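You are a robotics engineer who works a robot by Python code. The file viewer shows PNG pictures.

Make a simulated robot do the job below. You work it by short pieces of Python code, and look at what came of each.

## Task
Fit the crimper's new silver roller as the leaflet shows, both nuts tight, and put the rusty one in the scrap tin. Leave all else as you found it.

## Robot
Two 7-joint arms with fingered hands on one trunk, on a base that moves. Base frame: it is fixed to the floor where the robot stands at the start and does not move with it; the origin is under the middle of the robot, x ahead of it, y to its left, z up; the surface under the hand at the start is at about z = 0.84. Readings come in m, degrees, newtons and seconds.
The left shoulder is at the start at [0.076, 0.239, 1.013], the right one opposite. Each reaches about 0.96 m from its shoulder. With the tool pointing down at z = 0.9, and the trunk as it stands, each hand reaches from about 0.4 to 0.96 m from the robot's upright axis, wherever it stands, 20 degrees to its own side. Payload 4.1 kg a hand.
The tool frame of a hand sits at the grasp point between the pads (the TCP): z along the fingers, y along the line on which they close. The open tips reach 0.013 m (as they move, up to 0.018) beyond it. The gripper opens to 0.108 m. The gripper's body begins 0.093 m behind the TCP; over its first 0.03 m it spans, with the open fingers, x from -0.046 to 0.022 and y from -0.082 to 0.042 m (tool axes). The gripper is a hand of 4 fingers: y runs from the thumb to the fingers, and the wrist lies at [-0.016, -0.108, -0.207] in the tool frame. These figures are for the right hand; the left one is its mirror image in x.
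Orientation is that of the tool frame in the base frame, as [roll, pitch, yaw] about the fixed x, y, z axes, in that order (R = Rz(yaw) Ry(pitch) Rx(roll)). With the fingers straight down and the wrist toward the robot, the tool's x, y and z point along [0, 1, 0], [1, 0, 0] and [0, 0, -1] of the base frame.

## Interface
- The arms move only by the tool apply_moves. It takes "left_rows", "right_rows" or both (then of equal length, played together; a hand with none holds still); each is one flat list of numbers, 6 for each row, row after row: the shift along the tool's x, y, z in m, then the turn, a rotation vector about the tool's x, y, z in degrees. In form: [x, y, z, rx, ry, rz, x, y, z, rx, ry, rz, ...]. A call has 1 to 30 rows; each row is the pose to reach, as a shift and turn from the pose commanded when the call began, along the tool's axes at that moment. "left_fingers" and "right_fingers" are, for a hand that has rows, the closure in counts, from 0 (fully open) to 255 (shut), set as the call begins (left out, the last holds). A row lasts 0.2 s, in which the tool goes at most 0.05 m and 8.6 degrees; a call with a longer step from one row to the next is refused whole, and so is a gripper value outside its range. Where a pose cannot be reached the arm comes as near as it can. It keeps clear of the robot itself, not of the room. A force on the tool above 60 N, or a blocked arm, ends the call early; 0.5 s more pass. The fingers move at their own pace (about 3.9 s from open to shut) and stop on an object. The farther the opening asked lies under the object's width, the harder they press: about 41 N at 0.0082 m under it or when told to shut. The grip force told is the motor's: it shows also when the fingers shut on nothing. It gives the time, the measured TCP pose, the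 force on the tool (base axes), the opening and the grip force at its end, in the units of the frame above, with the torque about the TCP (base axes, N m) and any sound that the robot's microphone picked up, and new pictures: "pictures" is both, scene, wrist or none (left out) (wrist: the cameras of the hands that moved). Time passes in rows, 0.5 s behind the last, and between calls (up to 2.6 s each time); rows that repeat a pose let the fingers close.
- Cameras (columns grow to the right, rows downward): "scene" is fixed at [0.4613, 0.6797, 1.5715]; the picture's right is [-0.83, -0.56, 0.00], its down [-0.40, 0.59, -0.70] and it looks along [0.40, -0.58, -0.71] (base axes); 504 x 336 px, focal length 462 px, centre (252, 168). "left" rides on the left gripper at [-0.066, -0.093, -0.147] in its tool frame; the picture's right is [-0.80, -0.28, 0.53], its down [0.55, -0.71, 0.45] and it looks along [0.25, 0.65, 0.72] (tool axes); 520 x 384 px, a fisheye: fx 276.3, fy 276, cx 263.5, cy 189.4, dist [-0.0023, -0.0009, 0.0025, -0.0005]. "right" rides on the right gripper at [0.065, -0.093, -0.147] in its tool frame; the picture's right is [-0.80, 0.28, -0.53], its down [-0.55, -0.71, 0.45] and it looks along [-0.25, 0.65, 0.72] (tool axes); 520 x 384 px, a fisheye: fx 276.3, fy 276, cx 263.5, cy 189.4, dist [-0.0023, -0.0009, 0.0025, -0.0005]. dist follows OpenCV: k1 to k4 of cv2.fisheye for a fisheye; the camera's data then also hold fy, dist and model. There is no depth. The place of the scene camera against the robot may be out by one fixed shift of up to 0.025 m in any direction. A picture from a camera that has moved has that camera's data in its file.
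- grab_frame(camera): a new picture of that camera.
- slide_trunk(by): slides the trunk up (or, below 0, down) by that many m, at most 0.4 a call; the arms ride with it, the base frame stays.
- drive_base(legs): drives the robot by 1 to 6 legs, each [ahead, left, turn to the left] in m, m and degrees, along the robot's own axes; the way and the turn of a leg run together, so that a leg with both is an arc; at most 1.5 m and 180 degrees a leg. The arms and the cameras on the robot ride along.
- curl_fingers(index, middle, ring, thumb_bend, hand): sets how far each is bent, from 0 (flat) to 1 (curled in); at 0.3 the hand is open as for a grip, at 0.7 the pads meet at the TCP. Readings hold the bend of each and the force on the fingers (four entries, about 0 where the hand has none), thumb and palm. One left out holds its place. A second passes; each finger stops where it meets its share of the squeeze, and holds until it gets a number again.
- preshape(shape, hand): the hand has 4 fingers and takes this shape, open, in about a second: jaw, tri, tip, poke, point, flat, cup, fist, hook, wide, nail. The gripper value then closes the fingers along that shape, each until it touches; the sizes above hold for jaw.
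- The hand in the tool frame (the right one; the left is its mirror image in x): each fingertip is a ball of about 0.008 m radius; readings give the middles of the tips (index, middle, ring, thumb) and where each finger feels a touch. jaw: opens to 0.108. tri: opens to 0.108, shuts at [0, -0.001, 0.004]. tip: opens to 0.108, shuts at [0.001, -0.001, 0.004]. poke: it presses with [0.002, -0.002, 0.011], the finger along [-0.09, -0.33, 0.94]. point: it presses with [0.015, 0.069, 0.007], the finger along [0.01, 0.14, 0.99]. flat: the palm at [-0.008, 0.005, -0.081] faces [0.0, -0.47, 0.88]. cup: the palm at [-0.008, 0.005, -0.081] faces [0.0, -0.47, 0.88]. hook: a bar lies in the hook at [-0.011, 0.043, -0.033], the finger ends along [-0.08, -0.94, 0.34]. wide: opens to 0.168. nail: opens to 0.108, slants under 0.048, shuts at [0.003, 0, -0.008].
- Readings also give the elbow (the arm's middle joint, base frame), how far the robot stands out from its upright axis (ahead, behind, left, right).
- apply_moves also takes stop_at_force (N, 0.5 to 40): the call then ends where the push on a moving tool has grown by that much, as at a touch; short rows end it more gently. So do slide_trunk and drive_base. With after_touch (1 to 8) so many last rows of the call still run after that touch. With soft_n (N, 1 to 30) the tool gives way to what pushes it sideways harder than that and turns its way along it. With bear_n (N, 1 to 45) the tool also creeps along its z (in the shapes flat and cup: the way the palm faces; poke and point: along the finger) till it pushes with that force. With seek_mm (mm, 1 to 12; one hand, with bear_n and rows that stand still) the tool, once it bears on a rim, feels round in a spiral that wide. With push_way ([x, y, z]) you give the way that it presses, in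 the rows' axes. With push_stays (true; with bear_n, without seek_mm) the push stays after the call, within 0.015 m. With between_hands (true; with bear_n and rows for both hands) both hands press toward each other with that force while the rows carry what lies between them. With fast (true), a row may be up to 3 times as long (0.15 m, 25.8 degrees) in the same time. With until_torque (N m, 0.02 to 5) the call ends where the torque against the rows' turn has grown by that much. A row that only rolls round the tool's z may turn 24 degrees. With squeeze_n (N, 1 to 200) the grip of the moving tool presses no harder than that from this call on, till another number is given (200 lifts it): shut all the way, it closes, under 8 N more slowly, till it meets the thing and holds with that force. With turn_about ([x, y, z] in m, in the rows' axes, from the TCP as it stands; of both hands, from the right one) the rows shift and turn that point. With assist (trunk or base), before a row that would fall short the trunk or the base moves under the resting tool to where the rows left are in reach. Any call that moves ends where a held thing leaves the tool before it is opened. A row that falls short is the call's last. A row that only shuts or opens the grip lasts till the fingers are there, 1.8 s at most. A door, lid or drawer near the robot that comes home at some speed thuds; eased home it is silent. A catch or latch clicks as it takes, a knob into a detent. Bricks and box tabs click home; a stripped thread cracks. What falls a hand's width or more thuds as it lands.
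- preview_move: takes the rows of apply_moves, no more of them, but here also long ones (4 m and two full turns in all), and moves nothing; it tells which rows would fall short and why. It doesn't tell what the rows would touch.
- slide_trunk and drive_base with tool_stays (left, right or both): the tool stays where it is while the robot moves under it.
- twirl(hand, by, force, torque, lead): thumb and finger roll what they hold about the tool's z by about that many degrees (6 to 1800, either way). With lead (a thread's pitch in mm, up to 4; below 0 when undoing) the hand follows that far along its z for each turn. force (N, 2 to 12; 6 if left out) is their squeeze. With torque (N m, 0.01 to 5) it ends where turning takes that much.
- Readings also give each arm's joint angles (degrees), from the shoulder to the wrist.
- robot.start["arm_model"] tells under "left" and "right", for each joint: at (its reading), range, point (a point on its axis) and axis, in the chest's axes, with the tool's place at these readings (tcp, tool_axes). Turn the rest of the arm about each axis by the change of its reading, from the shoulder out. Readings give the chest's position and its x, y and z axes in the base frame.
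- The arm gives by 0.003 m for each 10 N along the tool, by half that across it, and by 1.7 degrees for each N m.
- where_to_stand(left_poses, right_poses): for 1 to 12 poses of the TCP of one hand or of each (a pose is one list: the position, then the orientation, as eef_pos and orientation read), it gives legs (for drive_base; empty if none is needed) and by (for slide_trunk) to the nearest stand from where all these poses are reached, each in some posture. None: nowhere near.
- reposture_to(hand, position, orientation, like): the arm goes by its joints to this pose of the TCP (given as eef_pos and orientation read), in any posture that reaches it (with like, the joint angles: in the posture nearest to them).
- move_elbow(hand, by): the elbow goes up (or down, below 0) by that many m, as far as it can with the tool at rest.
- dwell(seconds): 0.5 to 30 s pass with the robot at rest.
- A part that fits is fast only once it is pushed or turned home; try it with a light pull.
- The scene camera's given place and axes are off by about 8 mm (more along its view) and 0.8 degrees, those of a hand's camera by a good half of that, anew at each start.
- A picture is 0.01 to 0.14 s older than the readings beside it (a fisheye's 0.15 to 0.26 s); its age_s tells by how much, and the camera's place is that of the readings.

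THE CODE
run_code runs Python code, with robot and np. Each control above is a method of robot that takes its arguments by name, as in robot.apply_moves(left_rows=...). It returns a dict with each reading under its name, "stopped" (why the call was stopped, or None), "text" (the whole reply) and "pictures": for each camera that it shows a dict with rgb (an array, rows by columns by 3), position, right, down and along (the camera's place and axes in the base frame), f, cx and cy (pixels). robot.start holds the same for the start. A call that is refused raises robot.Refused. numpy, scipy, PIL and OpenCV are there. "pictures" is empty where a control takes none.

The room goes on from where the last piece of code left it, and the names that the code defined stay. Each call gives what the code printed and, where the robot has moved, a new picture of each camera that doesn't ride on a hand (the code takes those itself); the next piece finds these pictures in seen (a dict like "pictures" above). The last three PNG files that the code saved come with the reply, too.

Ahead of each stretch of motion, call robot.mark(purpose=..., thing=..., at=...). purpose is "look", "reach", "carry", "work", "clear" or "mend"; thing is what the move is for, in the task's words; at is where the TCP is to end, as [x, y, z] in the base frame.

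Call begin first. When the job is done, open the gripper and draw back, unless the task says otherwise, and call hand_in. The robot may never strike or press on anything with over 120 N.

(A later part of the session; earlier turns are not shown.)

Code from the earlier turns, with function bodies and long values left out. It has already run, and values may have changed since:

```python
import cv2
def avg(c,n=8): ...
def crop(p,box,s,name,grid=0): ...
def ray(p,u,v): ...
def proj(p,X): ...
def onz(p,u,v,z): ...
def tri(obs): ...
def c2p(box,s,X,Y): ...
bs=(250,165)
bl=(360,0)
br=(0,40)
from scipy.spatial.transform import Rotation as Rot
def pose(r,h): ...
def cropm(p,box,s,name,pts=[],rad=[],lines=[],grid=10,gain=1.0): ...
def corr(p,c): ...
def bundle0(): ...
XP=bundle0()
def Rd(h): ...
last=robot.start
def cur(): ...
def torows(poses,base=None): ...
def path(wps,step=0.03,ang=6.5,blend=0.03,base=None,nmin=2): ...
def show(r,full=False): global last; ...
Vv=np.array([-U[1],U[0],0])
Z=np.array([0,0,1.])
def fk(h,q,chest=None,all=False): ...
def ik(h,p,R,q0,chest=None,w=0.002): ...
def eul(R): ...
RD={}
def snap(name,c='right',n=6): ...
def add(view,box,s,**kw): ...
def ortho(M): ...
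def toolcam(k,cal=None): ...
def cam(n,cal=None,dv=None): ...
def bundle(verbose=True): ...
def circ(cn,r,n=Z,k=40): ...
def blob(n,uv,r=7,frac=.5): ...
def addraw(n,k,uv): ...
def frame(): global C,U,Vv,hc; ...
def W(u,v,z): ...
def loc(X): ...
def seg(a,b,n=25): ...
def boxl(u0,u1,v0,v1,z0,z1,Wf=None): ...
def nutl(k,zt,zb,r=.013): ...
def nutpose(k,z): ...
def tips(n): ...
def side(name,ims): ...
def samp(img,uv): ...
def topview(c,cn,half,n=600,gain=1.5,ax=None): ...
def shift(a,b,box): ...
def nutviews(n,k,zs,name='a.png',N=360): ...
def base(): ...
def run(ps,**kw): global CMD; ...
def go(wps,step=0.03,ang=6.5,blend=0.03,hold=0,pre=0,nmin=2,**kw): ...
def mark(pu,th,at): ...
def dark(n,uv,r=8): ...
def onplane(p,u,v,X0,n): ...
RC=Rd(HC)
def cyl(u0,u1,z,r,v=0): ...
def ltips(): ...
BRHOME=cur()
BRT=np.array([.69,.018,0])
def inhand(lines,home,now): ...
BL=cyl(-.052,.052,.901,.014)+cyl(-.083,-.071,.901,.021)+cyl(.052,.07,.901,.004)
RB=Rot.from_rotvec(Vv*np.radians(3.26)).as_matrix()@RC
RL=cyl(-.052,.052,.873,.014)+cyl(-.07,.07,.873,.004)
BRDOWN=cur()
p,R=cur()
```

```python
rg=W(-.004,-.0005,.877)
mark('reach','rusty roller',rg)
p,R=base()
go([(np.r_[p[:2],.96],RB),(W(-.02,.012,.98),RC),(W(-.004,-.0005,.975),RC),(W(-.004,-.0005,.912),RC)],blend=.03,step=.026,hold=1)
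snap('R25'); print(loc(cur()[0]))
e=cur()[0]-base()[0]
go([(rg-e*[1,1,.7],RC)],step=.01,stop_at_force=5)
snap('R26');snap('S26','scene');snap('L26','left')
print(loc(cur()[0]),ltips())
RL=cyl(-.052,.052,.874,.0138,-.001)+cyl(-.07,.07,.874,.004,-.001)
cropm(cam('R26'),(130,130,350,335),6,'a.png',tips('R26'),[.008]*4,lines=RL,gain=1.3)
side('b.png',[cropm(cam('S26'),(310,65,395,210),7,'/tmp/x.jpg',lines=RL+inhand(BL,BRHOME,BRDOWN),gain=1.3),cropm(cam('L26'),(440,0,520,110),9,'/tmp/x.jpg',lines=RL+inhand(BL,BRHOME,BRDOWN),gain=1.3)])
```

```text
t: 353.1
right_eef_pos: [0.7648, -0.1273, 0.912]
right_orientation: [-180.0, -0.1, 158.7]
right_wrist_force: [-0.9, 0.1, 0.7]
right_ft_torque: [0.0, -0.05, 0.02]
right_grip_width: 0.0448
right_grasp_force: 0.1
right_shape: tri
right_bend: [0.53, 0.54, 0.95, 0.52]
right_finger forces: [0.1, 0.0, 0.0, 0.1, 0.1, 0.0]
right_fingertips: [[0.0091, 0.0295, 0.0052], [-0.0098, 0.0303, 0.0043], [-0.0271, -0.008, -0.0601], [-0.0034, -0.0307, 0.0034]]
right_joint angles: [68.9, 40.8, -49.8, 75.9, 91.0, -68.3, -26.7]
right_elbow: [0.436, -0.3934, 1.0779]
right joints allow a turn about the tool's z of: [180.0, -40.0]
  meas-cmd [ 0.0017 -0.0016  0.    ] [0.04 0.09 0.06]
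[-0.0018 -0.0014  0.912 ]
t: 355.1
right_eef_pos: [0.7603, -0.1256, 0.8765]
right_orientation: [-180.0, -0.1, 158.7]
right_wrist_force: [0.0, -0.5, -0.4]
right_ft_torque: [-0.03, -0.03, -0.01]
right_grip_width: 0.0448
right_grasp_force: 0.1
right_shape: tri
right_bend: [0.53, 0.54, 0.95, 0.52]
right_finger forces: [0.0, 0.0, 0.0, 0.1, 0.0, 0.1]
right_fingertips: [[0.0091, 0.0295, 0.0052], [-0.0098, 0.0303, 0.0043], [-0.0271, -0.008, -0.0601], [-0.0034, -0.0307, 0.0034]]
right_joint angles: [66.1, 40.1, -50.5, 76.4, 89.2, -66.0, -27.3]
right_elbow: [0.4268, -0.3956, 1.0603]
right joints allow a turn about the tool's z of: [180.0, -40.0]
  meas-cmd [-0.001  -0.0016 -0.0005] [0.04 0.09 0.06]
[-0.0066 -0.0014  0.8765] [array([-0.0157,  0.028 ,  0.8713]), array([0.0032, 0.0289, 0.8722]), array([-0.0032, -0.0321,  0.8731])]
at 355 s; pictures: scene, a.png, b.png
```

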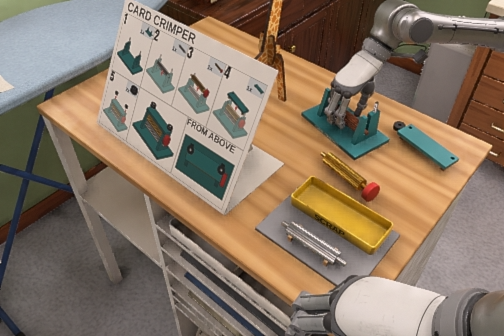

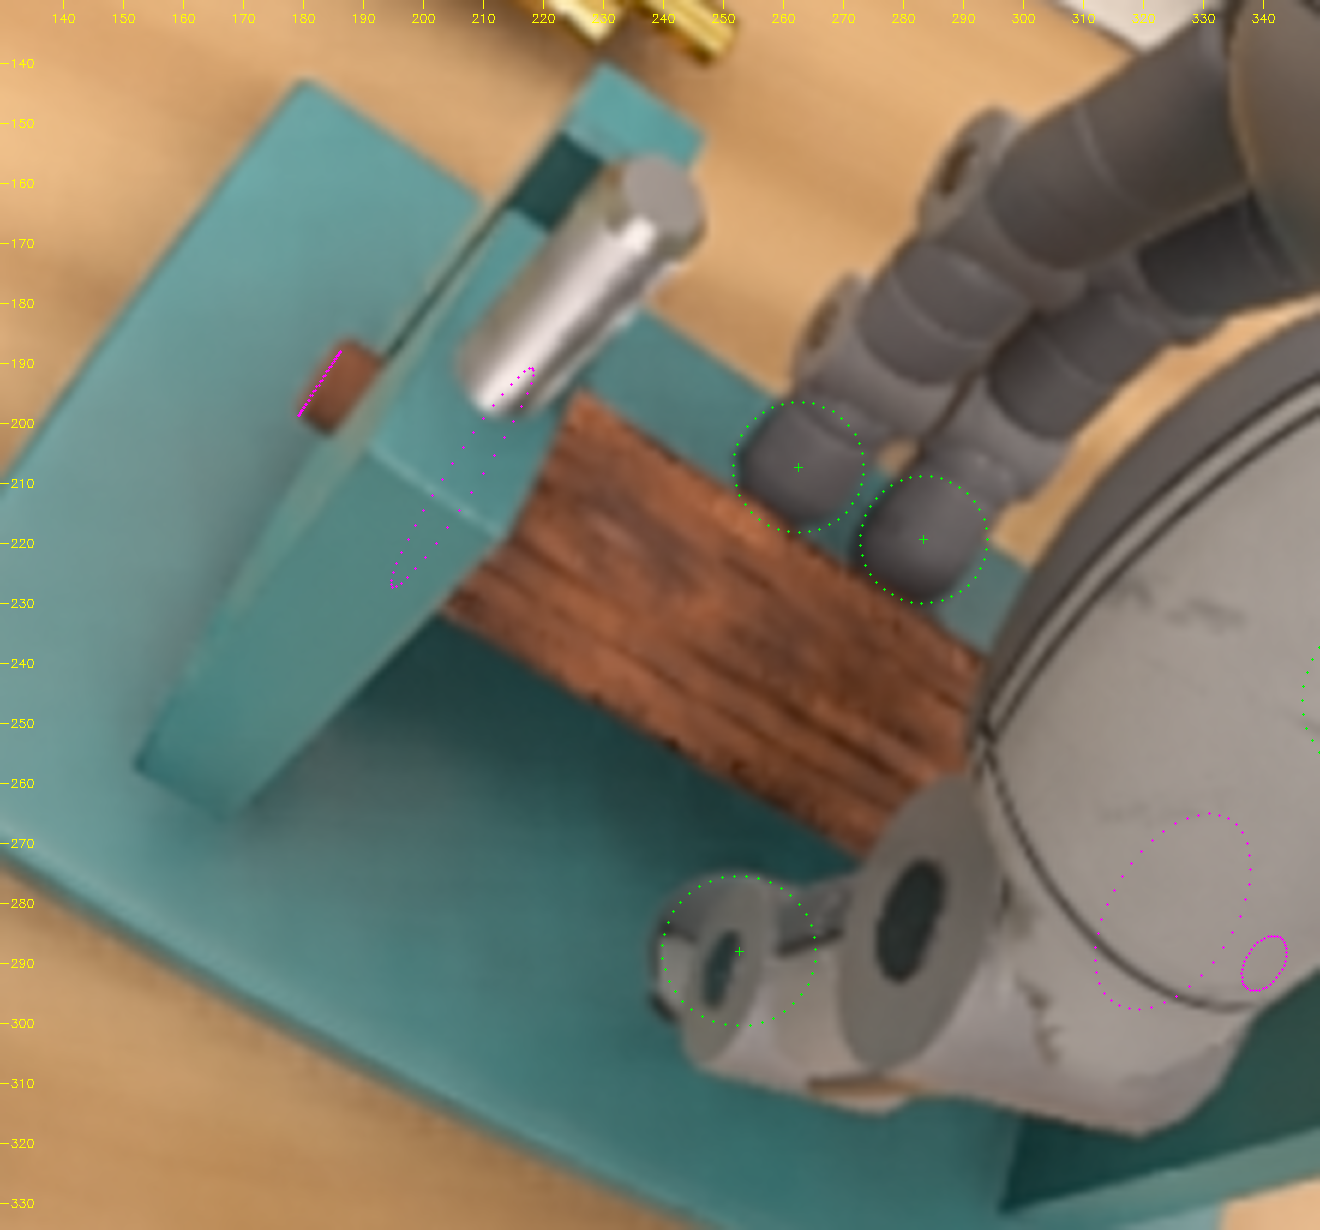

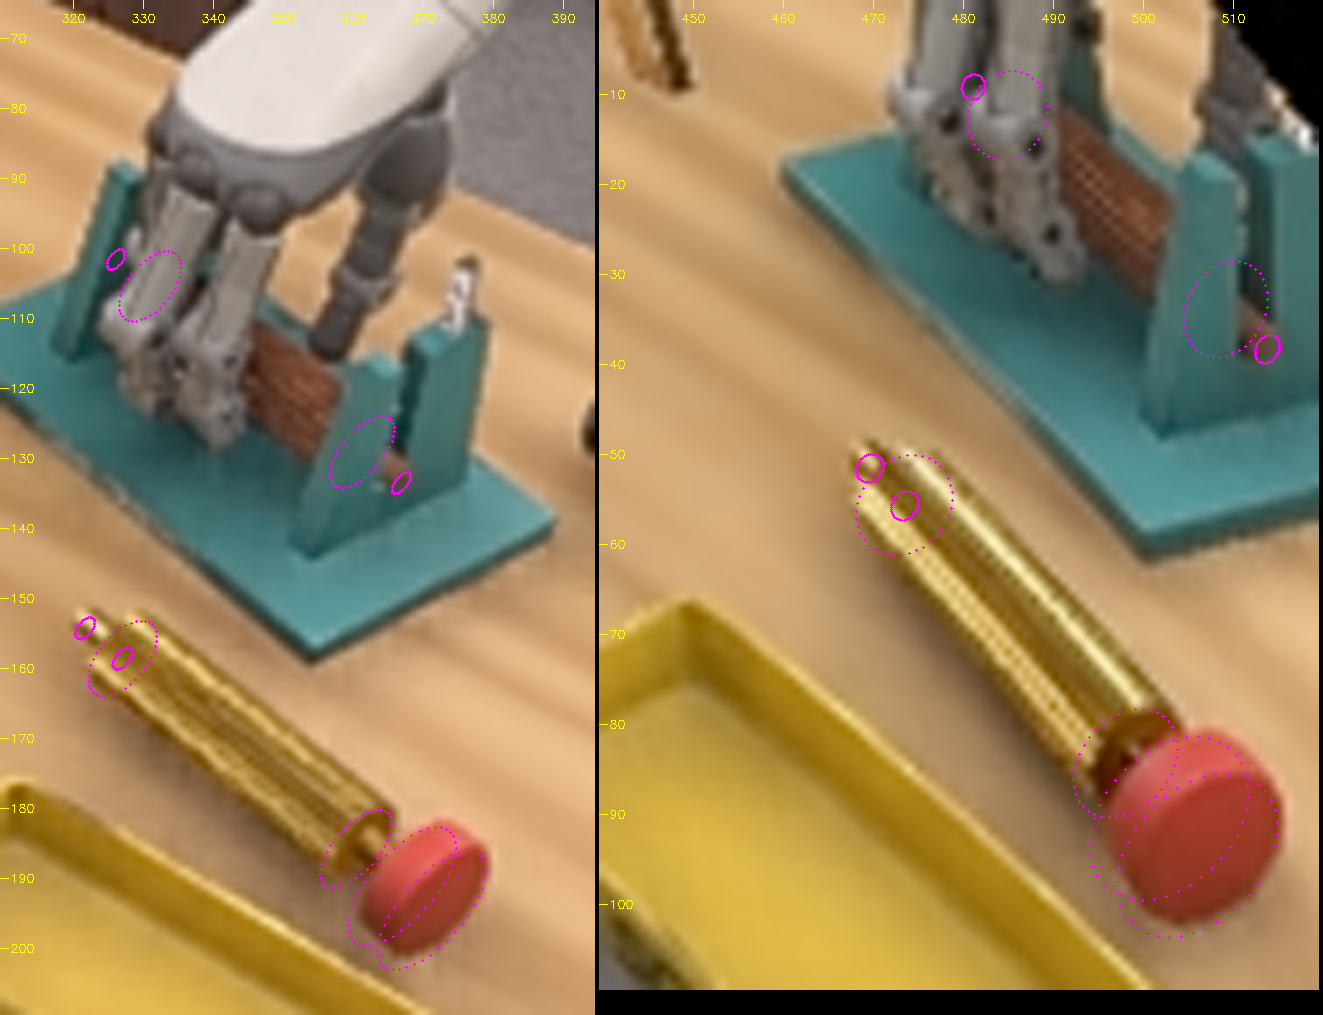

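```python
CMD=None
rg=W(-.005,-.0005,.8775)
run([(rg,RC)]*6,right_fingers=255,squeeze_n=18)
snap('R27'); RUHOME=cur(); print(loc(cur()[0]),ltips())
# tin rim corners
T={}
T['FL']=tri([(cam('S0'),*c2p(bs,8,333,245)),(cam('R1'),*c2p((5,80),6,785,300)),(cam('R0'),*c2p(br,6,928,222)),(cam('L0'),*c2p(bl,7,364,197))])[0]
T['FR']=tri([(cam('S0'),*c2p(bs,8,498,90)),(cam('R1'),*c2p((5,80),6,970,458)),(cam('R0'),*c2p(br,6,1154,403)),(cam('L0'),*c2p(bl,7,575,93))])[0]
T['NL']=tri([(cam('S0'),*c2p(bs,8,985,658)),(cam('R1'),*c2p((5,80),6,284,750)),(cam('R0'),*c2p(br,6,247,690)),(cam('L0'),*c2p(bl,7,945,622))])[0]
T['NR']=tri([(cam('S0'),*c2p(bs,8,1143,472)),(cam('R1'),*c2p((5,80),6,498,955)),(cam('R0'),*c2p(br,6,520,965))])[0]
print(T); TC=np.mean(list(T.values()),0); d=T['FL']+T['FR']-T['NL']-T['NR']; ht=np.degrees(np.arctan2(d[1],d[0])); print(TC,ht)
RT=Rd(ht+90); UT=np.array([np.cos(np.radians(ht)),np.sin(np.radians(ht)),0])
TINT=np.r_[TC[:2],0]-.005*UT
if last['right_grasp_force']>12 and last['right_grip_width']>.018:
    mark('carry','rusty roller',TINT+[0,0,.862])
    p,R=base()
    go([(p+[0,0,.075],R)],step=.01,stop_at_force=15)
    snap('R28');snap('S28','scene'); print(loc(cur()[0]))
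    cropm(cam('R28'),(110,150,350,345),6,'a.png',lines=inhand(RL,RUHOME,cur()),gain=1.3)
```

```text
t: 356.8
right_eef_pos: [0.7621, -0.1256, 0.8772]
right_orientation: [-180.0, -0.1, 158.7]
right_wrist_force: [0.7, 2.3, 1.4]
right_mean force: [0.5, 1.18, 0.06]
right_ft_torque: [-0.01, 0.02, 0.02]
right_grip_width: 0.0225
right_grasp_force: 18.4
right_shape: tri
right_bend: [0.62, 0.62, 0.98, 0.61]
right_finger forces: [9.7, 8.4, 0.1, 0.0, 15.6, 0.0]
right_fingertips: [[0.0093, 0.0178, 0.0042], [-0.0089, 0.018, 0.0038], [-0.0269, -0.0056, -0.0656], [-0.0008, -0.0196, 0.0032]]
right_touch: [[0.0093, 0.0136, 0.0028], [-0.01, 0.013, 0.0055], -, [-0.0009, -0.0139, 0.0025]]
right_joint angles: [66.4, 39.7, -50.4, 75.7, 89.3, -66.1, -27.7]
right_elbow: [0.4319, -0.392, 1.0611]
right joints allow a turn about the tool's z of: [180.0, -40.0]
  meas-cmd [-0.     -0.0003 -0.0003] [0.04 0.09 0.06]
[-0.0049 -0.0008  0.8772] [array([-0.0143,  0.017 ,  0.873 ]), array([0.0039, 0.0172, 0.8734]), array([-0.0041, -0.0204,  0.874 ])]
{'FL': array([0.7467, 0.1511, 0.8736]), 'FR': array([0.739 , 0.082 , 0.8738]), 'NL': array([0.5637, 0.1716, 0.8732]), 'NR': array([0.5559, 0.1029, 0.8735])}
[0.6513 0.1269 0.8735] -6.44982293784421
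t: 360.4
right_eef_pos: [0.7627, -0.1247, 0.9538]
right_orientation: [-180.0, -0.1, 158.7]
right_wrist_force: [0.7, 0.4, -2.0]
right_ft_torque: [0.02, 0.02, -0.02]
right_grip_width: 0.0207
right_grasp_force: 17.9
right_shape: tri
right_bend: [0.62, 0.62, 1.0, 0.61]
right_finger forces: [8.8, 7.6, 0.0, 0.0, 16.4, 0.0]
right_fingertips: [[0.0094, 0.0186, 0.0051], [-0.0089, 0.018, 0.0038], [-0.0276, -0.0048, -0.0716], [-0.0008, -0.0196, 0.0032]]
right_touch: [[0.0089, 0.0129, 0.0052], [-0.0101, 0.0136, 0.0043], -, [-0.0011, -0.0146, 0.003]]
right_joint angles: [72.2, 42.0, -49.0, 76.7, 92.7, -71.0, -24.7]
right_elbow: [0.4362, -0.3943, 1.0993]
right joints allow a turn about the tool's z of: [180.0, -40.0]
  meas-cmd [0.0006 0.0006 0.0013] [0.04 0.09 0.06]
[-0.0047  0.0003  0.9538]
at 360 s; pictures: scene, a.png
```

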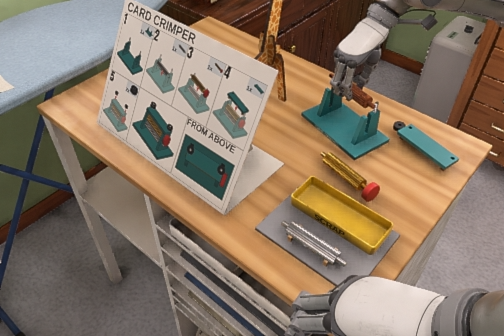

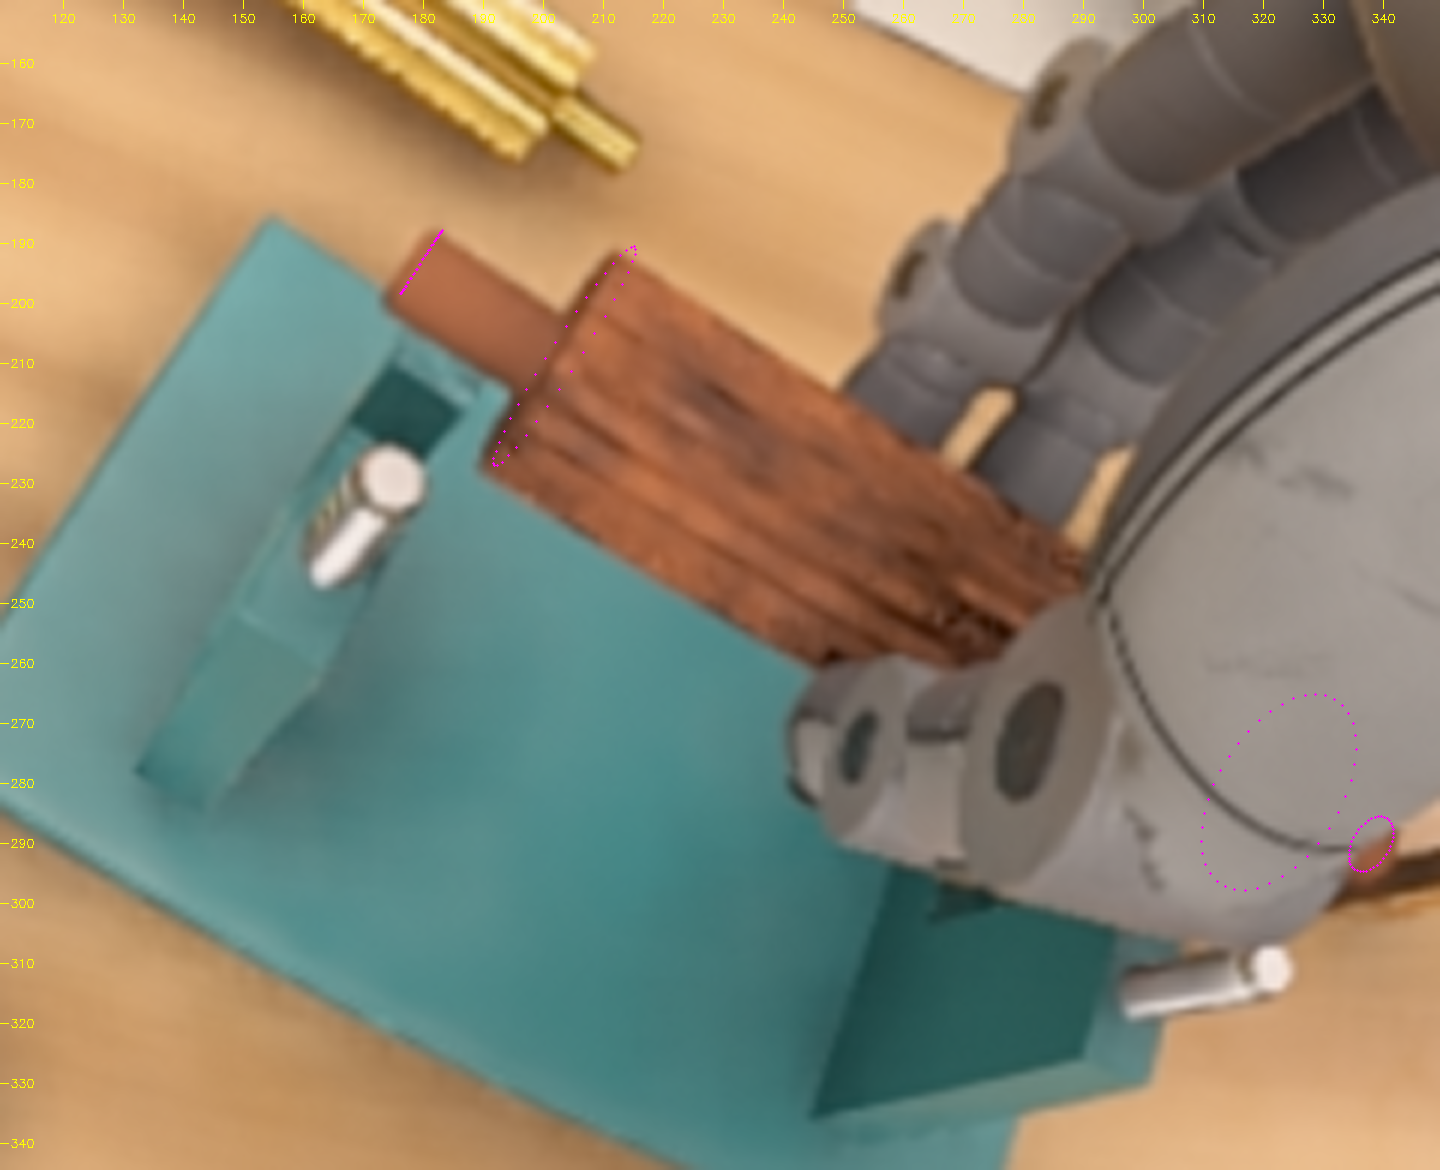

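```python
tc=toolcam('R'); ex=np.array([1.,0,0])
for nm,xy,x in [('iDIP',(908,275),.017),('iPIP',(1046,103),.02),('tIP',(858,747),.007),('tMCP',(1031,742),.005)]:
    print(nm,onplane(tc,*c2p((110,150),6,*xy),ex*x,ex))
t,R=pose(RD['R23'],'right')
for nm,r_,l_,s_ in [('iDIP',(760,328),(1093-684,440),(256,803)),('iPIP',(877,183),(1066-684,360),(267,764)),('tIP',(714,724),(1266-684,340),(372,738)),('tMCP',(858,720),(1303-684,214),(410,692))]:
    X,e=tri([(cam('R23'),*c2p((110,130),5,*r_)),(cam('L23'),*c2p((430,20),8,*l_))]); print(nm,R.T@(X-t),e)
def toolgrid(n,x=0.):
    t,R=pose(RD[n],'right'); L=[]
    for y in [-.04,-.03,.03,.04]: L.append([t+R@np.array([x,y,z]) for z in np.linspace(-.03,.012,15)])
    for z in [-.0115]: L.append([t+R@np.array([x,y,z]) for y in np.linspace(-.045,.045,30)])
    return L
side('a.png',[cropm(cam('L23'),(450,25,520,95),11,'/tmp/x.jpg',lines=toolgrid('R23',.004),gain=1.5),cropm(cam('R23'),(225,235,315,320),8,'/tmp/x.jpg',lines=toolgrid('R23',0),gain=1.3)])
```

```text
iDIP [ 0.017   0.0303 -0.0039]
iPIP [ 0.02    0.0362 -0.033 ]
tIP [ 0.007  -0.0297 -0.0124]
tMCP [ 0.005  -0.0348 -0.0399]
iDIP [ 0.0181  0.0265 -0.0093] [array([ 0.6, -0.1]), array([0.1, 0.2])]
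iPIP [ 0.0202  0.0342 -0.0361] [array([ 0.8, -0.1]), array([0.2, 0.2])]
tIP [ 0.0092 -0.0322 -0.0175] [array([ 0.3, -0. ]), array([0.1, 0.1])]
tMCP [ 0.0124 -0.042  -0.0532] [array([ 1.1, -0.1]), array([0.2, 0.2])]
at 360 s; pictures: a.png
```

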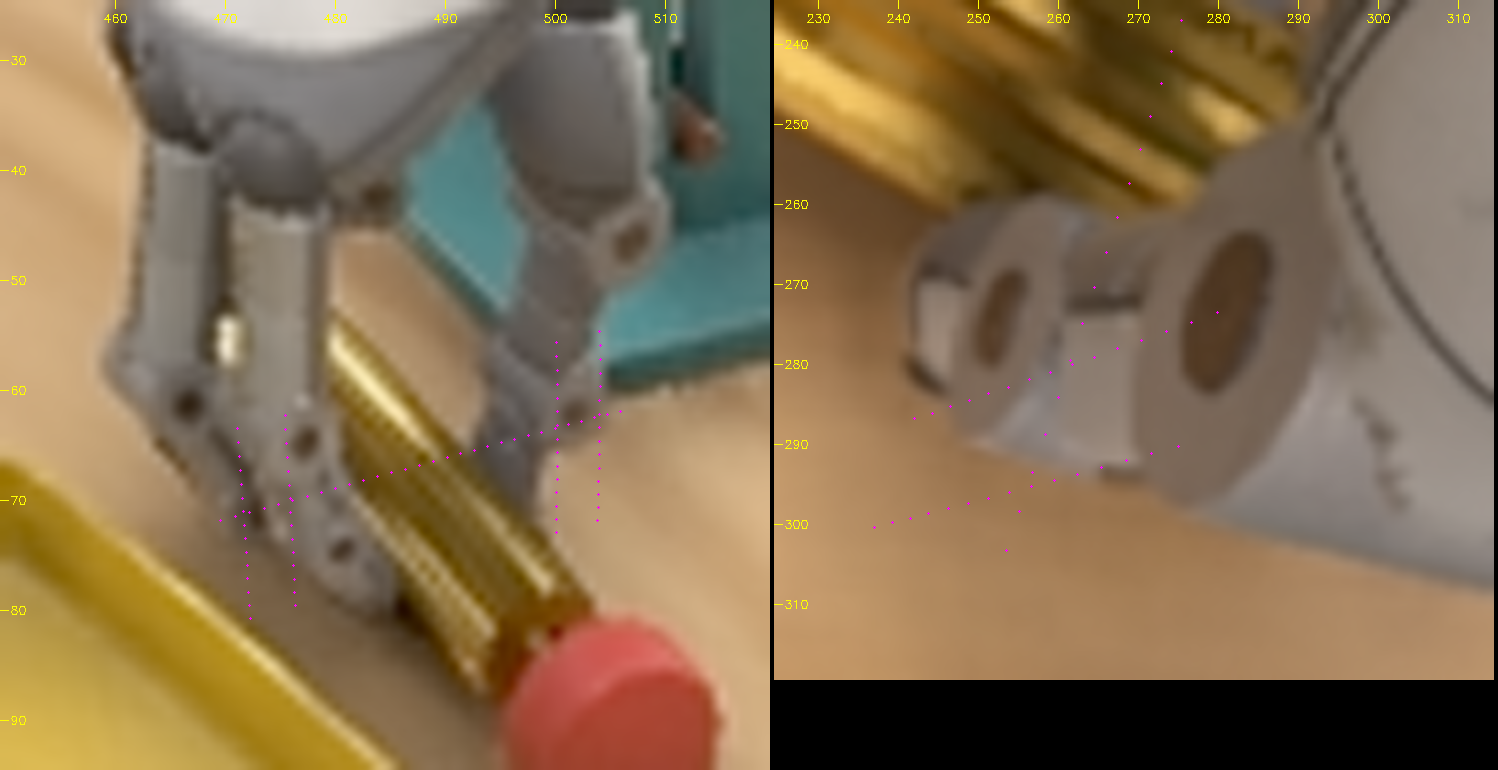

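```python
VT=np.array([-UT[1],UT[0],0]); ims=[]
for n in ['R1','S0','L1']:
    im=topview(cam(n),TC,.05,500,1.0,(UT,VT)).copy()
    for y in [-.04,-.035,-.03,.03,.035,.04]:
        Y=int(250-y/.05*250); cv2.line(im,(230,Y),(270,Y),(255,0,0),1); cv2.putText(im,str(y),(275,Y+4),0,.4,(255,0,0),1)
    ims.append(im)
side('a.png',ims)
```

```text
at 360 s; pictures: a.png
```

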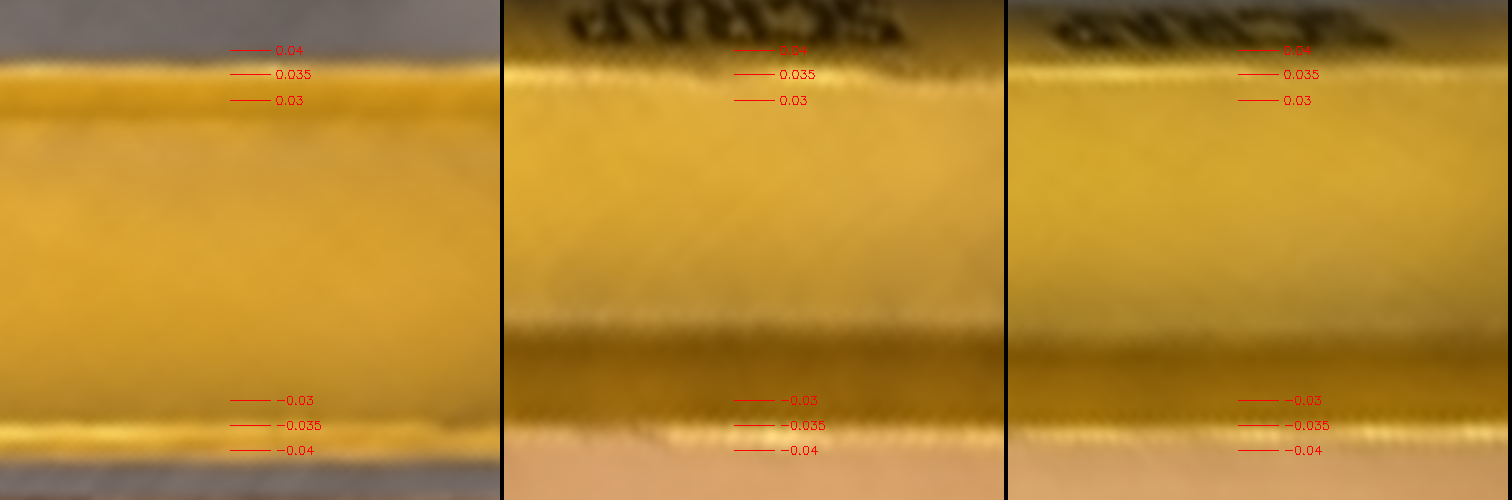

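```python
TINT=np.r_[TC[:2],0]-.005*UT+.0007*VT
mark('carry','rusty roller',TINT+[0,0,.866])
p,R=base()
go([(p+.03*Vv+[0,0,.008],R),(TINT+[0,0,.955],RT),(TINT+[0,0,.895],RT)],blend=.04,step=.027,hold=1)
snap('R29');snap('S29','scene');snap('L29','left')
e=cur()[0]-base()[0]
WT=lambda u,v,z: np.r_[TC[:2],0]+u*UT+v*VT+z*Z
TL=boxl(-.094,.094,-.036,.036,.8735,.8735,WT)
cropm(cam('R29'),(60,40,400,345),4,'a.png',lines=TL+inhand(RL,RUHOME,cur()),gain=1.2);
```

```text
t: 364.1
right_eef_pos: [0.6476, 0.1286, 0.8959]
right_orientation: [-179.9, 0.1, 173.6]
right_wrist_force: [-0.6, -0.7, -3.0]
right_ft_torque: [-0.01, 0.04, 0.0]
right_grip_width: 0.0207
right_grasp_force: 18.1
right_shape: tri
right_bend: [0.62, 0.62, 1.0, 0.61]
right_finger forces: [8.5, 7.6, 0.0, 0.0, 16.1, 0.0]
right_fingertips: [[0.0087, 0.0175, 0.005], [-0.0078, 0.0177, 0.0042], [-0.0276, -0.0048, -0.0716], [-0.0008, -0.0196, 0.0032]]
right_touch: [[0.0085, 0.0116, 0.0049], [-0.0085, 0.0128, 0.0041], -, [-0.0013, -0.0154, 0.0026]]
right_joint angles: [74.0, 22.5, -59.5, 86.5, 81.7, -63.8, -10.7]
right_elbow: [0.4636, -0.2692, 1.0599]
right joints allow a turn about the tool's z of: [170.0, -60.0]
  meas-cmd [0.0012 0.0004 0.0009] [-0.11 -0.09  0.05]
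at 364 s; pictures: scene, a.png
```

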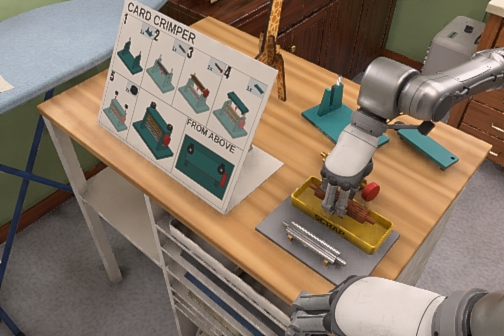

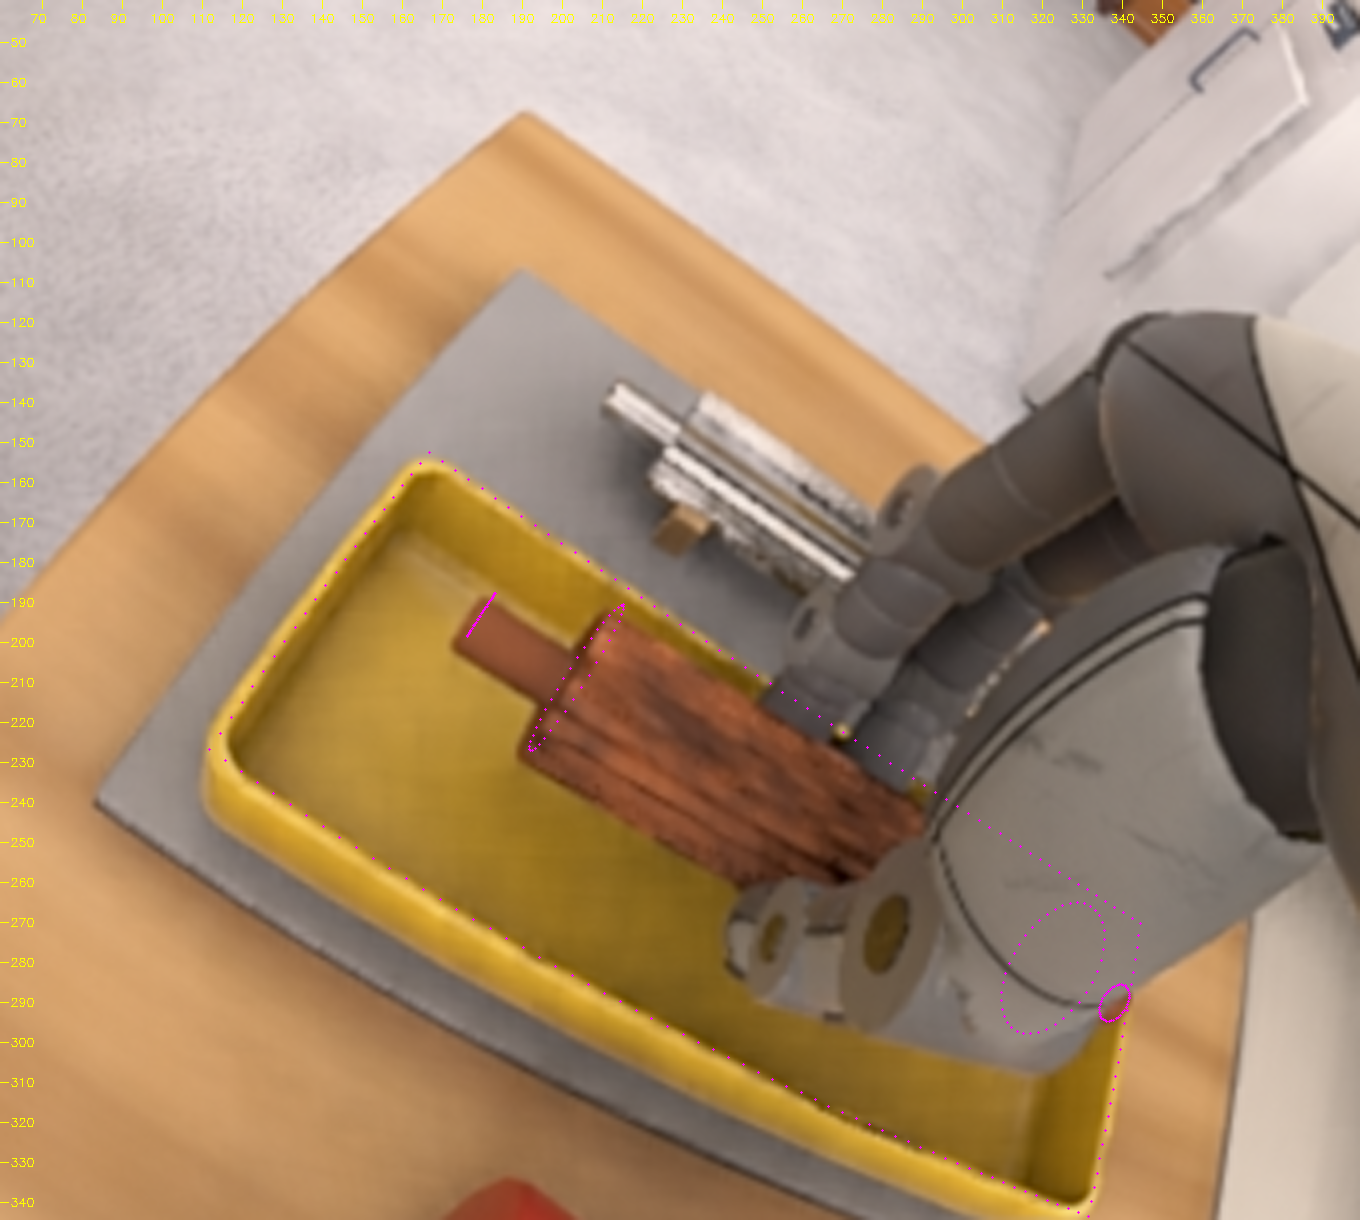

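```python
go([(TINT+[0,0,.866]-e*[1,1,0],RT)],step=.008,stop_at_force=3)
snap('R30')
p,R=base()
mark('clear','rusty roller',p+[0,0,.05])
run([(p,R)],right_fingers=183)
snap('R31');snap('L31','left')
side('a.png',[cropm(cam(n),(150,140,350,330),4,'/tmp/x.jpg',lines=TL,gain=1.2) for n in ['R30','R31']])
cropm(cam('L31'),(400,50,520,170),8,'b.png',lines=TL,gain=1.3);
```

```text
t: 365.7
right_eef_pos: [0.6471, 0.1287, 0.8783]
right_orientation: [-179.9, 0.1, 173.6]
right_wrist_force: [-0.5, -0.2, -1.8]
right_ft_torque: [0.06, 0.0, 0.01]
right_grip_width: 0.0205
right_grasp_force: 18.2
right_shape: tri
right_bend: [0.63, 0.63, 1.0, 0.61]
right_finger forces: [8.8, 7.8, 0.0, 0.0, 16.1, 0.0]
right_fingertips: [[0.0087, 0.0175, 0.005], [-0.009, 0.0174, 0.0034], [-0.0276, -0.0048, -0.0716], [-0.0008, -0.0206, 0.0034]]
right_touch: [[0.0093, 0.0114, 0.0049], [-0.0093, 0.014, 0.005], -, [-0.0006, -0.0156, 0.0024]]
right_joint angles: [72.6, 22.2, -60.1, 86.3, 80.6, -62.8, -11.2]
right_elbow: [0.4609, -0.2705, 1.0508]
right joints allow a turn about the tool's z of: [170.0, -60.0]
stopped in row 5 (right hand): the force on the tool changed by as much as was asked; the commanded pose now lies on the row's line, as far along as the tool got
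t: 366.9
right_eef_pos: [0.6473, 0.1285, 0.8789]
right_orientation: [180.0, 0.1, 173.5]
right_wrist_force: [-1.3, -3.0, 1.5]
right_mean force: [-0.15, -0.96, -0.16]
right_ft_torque: [0.06, -0.09, 0.03]
right_grip_width: 0.0309
right_grasp_force: 0.0
right_shape: tri
right_bend: [0.58, 0.6, 0.99, 0.58]
right_finger forces: [0.1, 2.9, 0.0, 0.0, 0.0, 0.0]
right_fingertips: [[0.0091, 0.0225, 0.0039], [-0.0088, 0.0215, 0.0027], [-0.0267, -0.0057, -0.0666], [-0.0017, -0.0236, 0.0033]]
right_touch: [-, [-0.0076, 0.0338, 0.0038], -, -]
right_joint angles: [72.7, 22.1, -60.1, 86.1, 80.7, -62.8, -11.3]
right_elbow: [0.4609, -0.2705, 1.0508]
right joints allow a turn about the tool's z of: [170.0, -60.0]
  meas-cmd [ 0.0002 -0.0002  0.0006] [ 0.1  -0.01 -0.1 ]
at 367 s; pictures: scene, a.png, b.png
```

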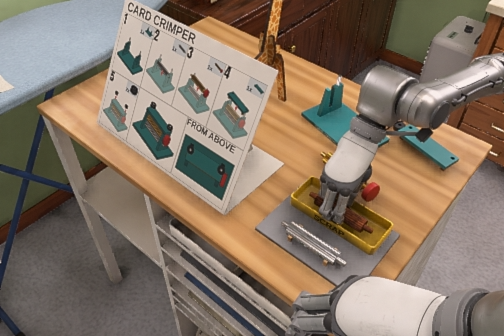

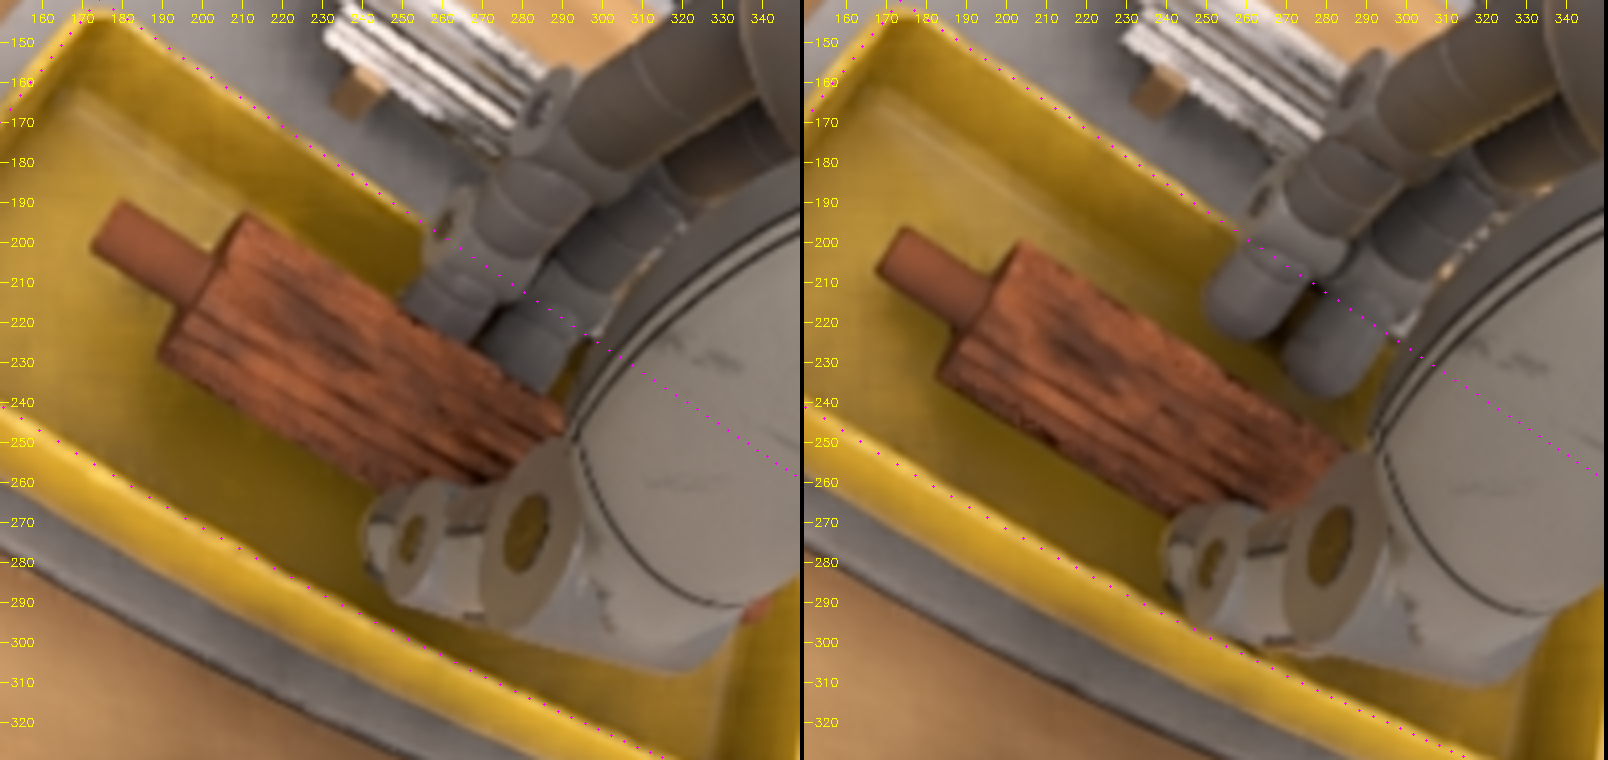

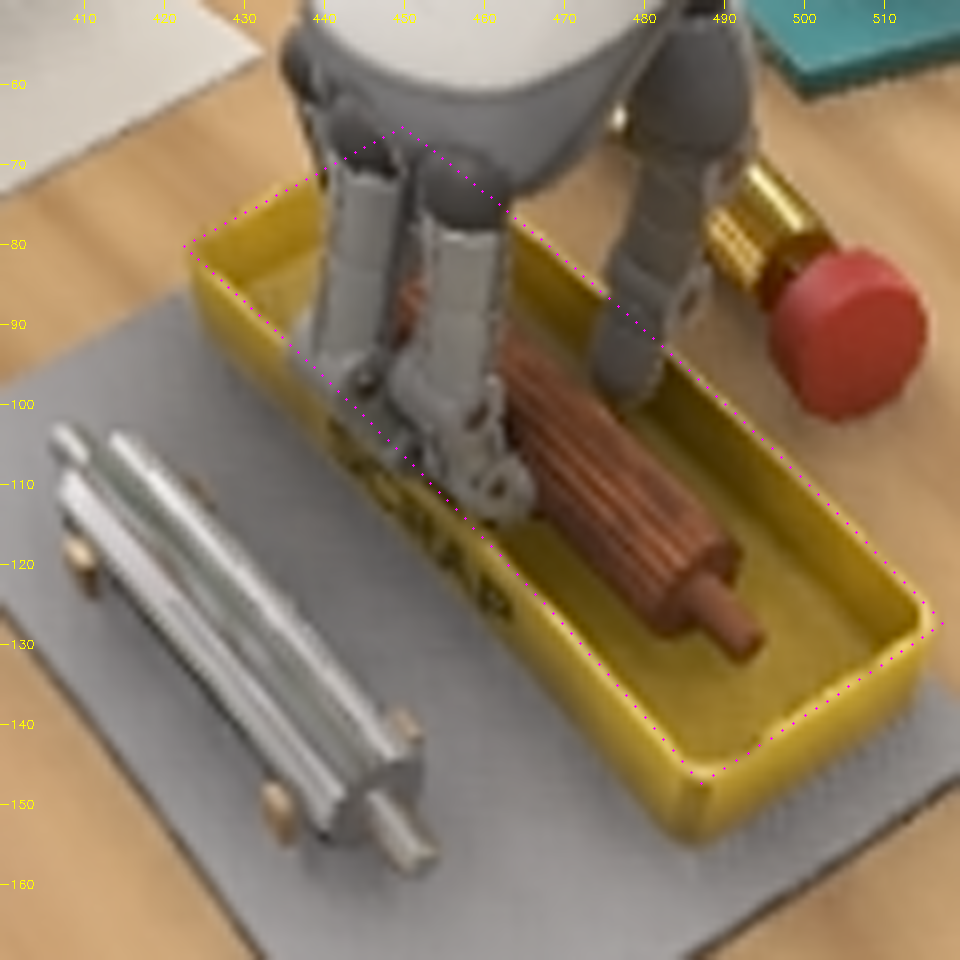

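```python
SC=(XP['rfar']+XP['rnear'])/2; d=XP['rfar']-XP['rnear']; print(SC,np.degrees(np.arctan2(d[1],d[0])))
d=XP['matA']-XP['matB']+XP['matD']-XP['matC']; hs=np.degrees(np.arctan2(d[1],d[0])); print(hs)
US=np.array([np.cos(np.radians(hs)),np.sin(np.radians(hs)),0]); VS=np.array([-US[1],US[0],0]); RS=Rd(hs+90)
WS=lambda u,v,z: np.r_[SC[:2],0]+u*US+v*VS+z*Z
mark('reach','silver roller',WS(-.003,0,.86))
p,R=base()
go([(p+[0,-.002,.04],R),(WS(-.003,0,.92),RS),(WS(-.003,0,.895),RS)],blend=.022,step=.022,hold=1)
snap('R32');snap('S32','scene');snap('L32','left')
def roll(cn,ax,r=.0138): 
    return [circ(cn+s*ax,r,ax) for s in (-.052,.052)]+[circ(cn+s*ax,.005,ax,20) for s in (-.07,.07)]
def sil(c,cn,ax,r,u0,u1):
    D=c['position']-cn; D=D-(D@ax)*ax; L=np.linalg.norm(D); D/=L; Tn=np.cross(ax,D); a=r/L
    return [seg(cn+u0*ax+r*(a*D+s*np.sqrt(1-a*a)*Tn),cn+u1*ax+r*(a*D+s*np.sqrt(1-a*a)*Tn),int(abs(u1-u0)/.003)) for s in (1,-1)]
def rollm(c,cn,ax,r=.0138): return roll(cn,ax,r)+sil(c,cn,ax,r,-.052,.052)+sil(c,cn,ax,.005,-.07,-.052)+sil(c,cn,ax,.005,.052,.07)
cn=WS(0,0,.859)
cropm(cam('R32'),(140,180,330,320),7,'a.png',lines=rollm(cam('R32'),cn,US))
side('b.png',[cropm(cam('L1'),(398,95,462,165),12,'/tmp/x.jpg',lines=rollm(cam('L1'),cn,US)),cropm(cam('S0'),(275,212,352,272),10,'/tmp/x.jpg',lines=rollm(cam('S0'),cn,US))])
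side('c.png',[cropm(cam('R29'),(200,125,285,195),9,'/tmp/x.jpg',lines=rollm(cam('R29'),cn,US)),cropm(cam('L0'),(385,42,460,112),10,'/tmp/x.jpg',lines=rollm(cam('L0'),cn,US))])
```

```text
[0.6625 0.2158 0.8605] -6.101963421931942
-6.2700405761410165
t: 369.6
right_eef_pos: [0.6576, 0.2168, 0.8964]
right_orientation: [-180.0, 0.0, 173.9]
right_wrist_force: [-0.3, 0.1, -0.3]
right_ft_torque: [-0.01, -0.01, -0.01]
right_grip_width: 0.0316
right_grasp_force: 0.1
right_shape: tri
right_bend: [0.58, 0.58, 0.95, 0.58]
right_finger forces: [0.0, 0.0, 0.1, 0.1, 0.0, 0.1]
right_fingertips: [[0.0091, 0.0225, 0.0039], [-0.0088, 0.0227, 0.0047], [-0.0266, -0.0075, -0.06], [-0.0009, -0.0233, 0.0028]]
right_joint angles: [79.3, 9.6, -59.5, 69.9, 81.5, -62.9, -14.3]
right_elbow: [0.4637, -0.178, 1.071]
right joints allow a turn about the tool's z of: [120.0, -30.0]
  meas-cmd [-0.0019  0.0007  0.0014] [-0.    0.    0.17]
at 370 s; pictures: scene, a.png, b.png, c.png
```

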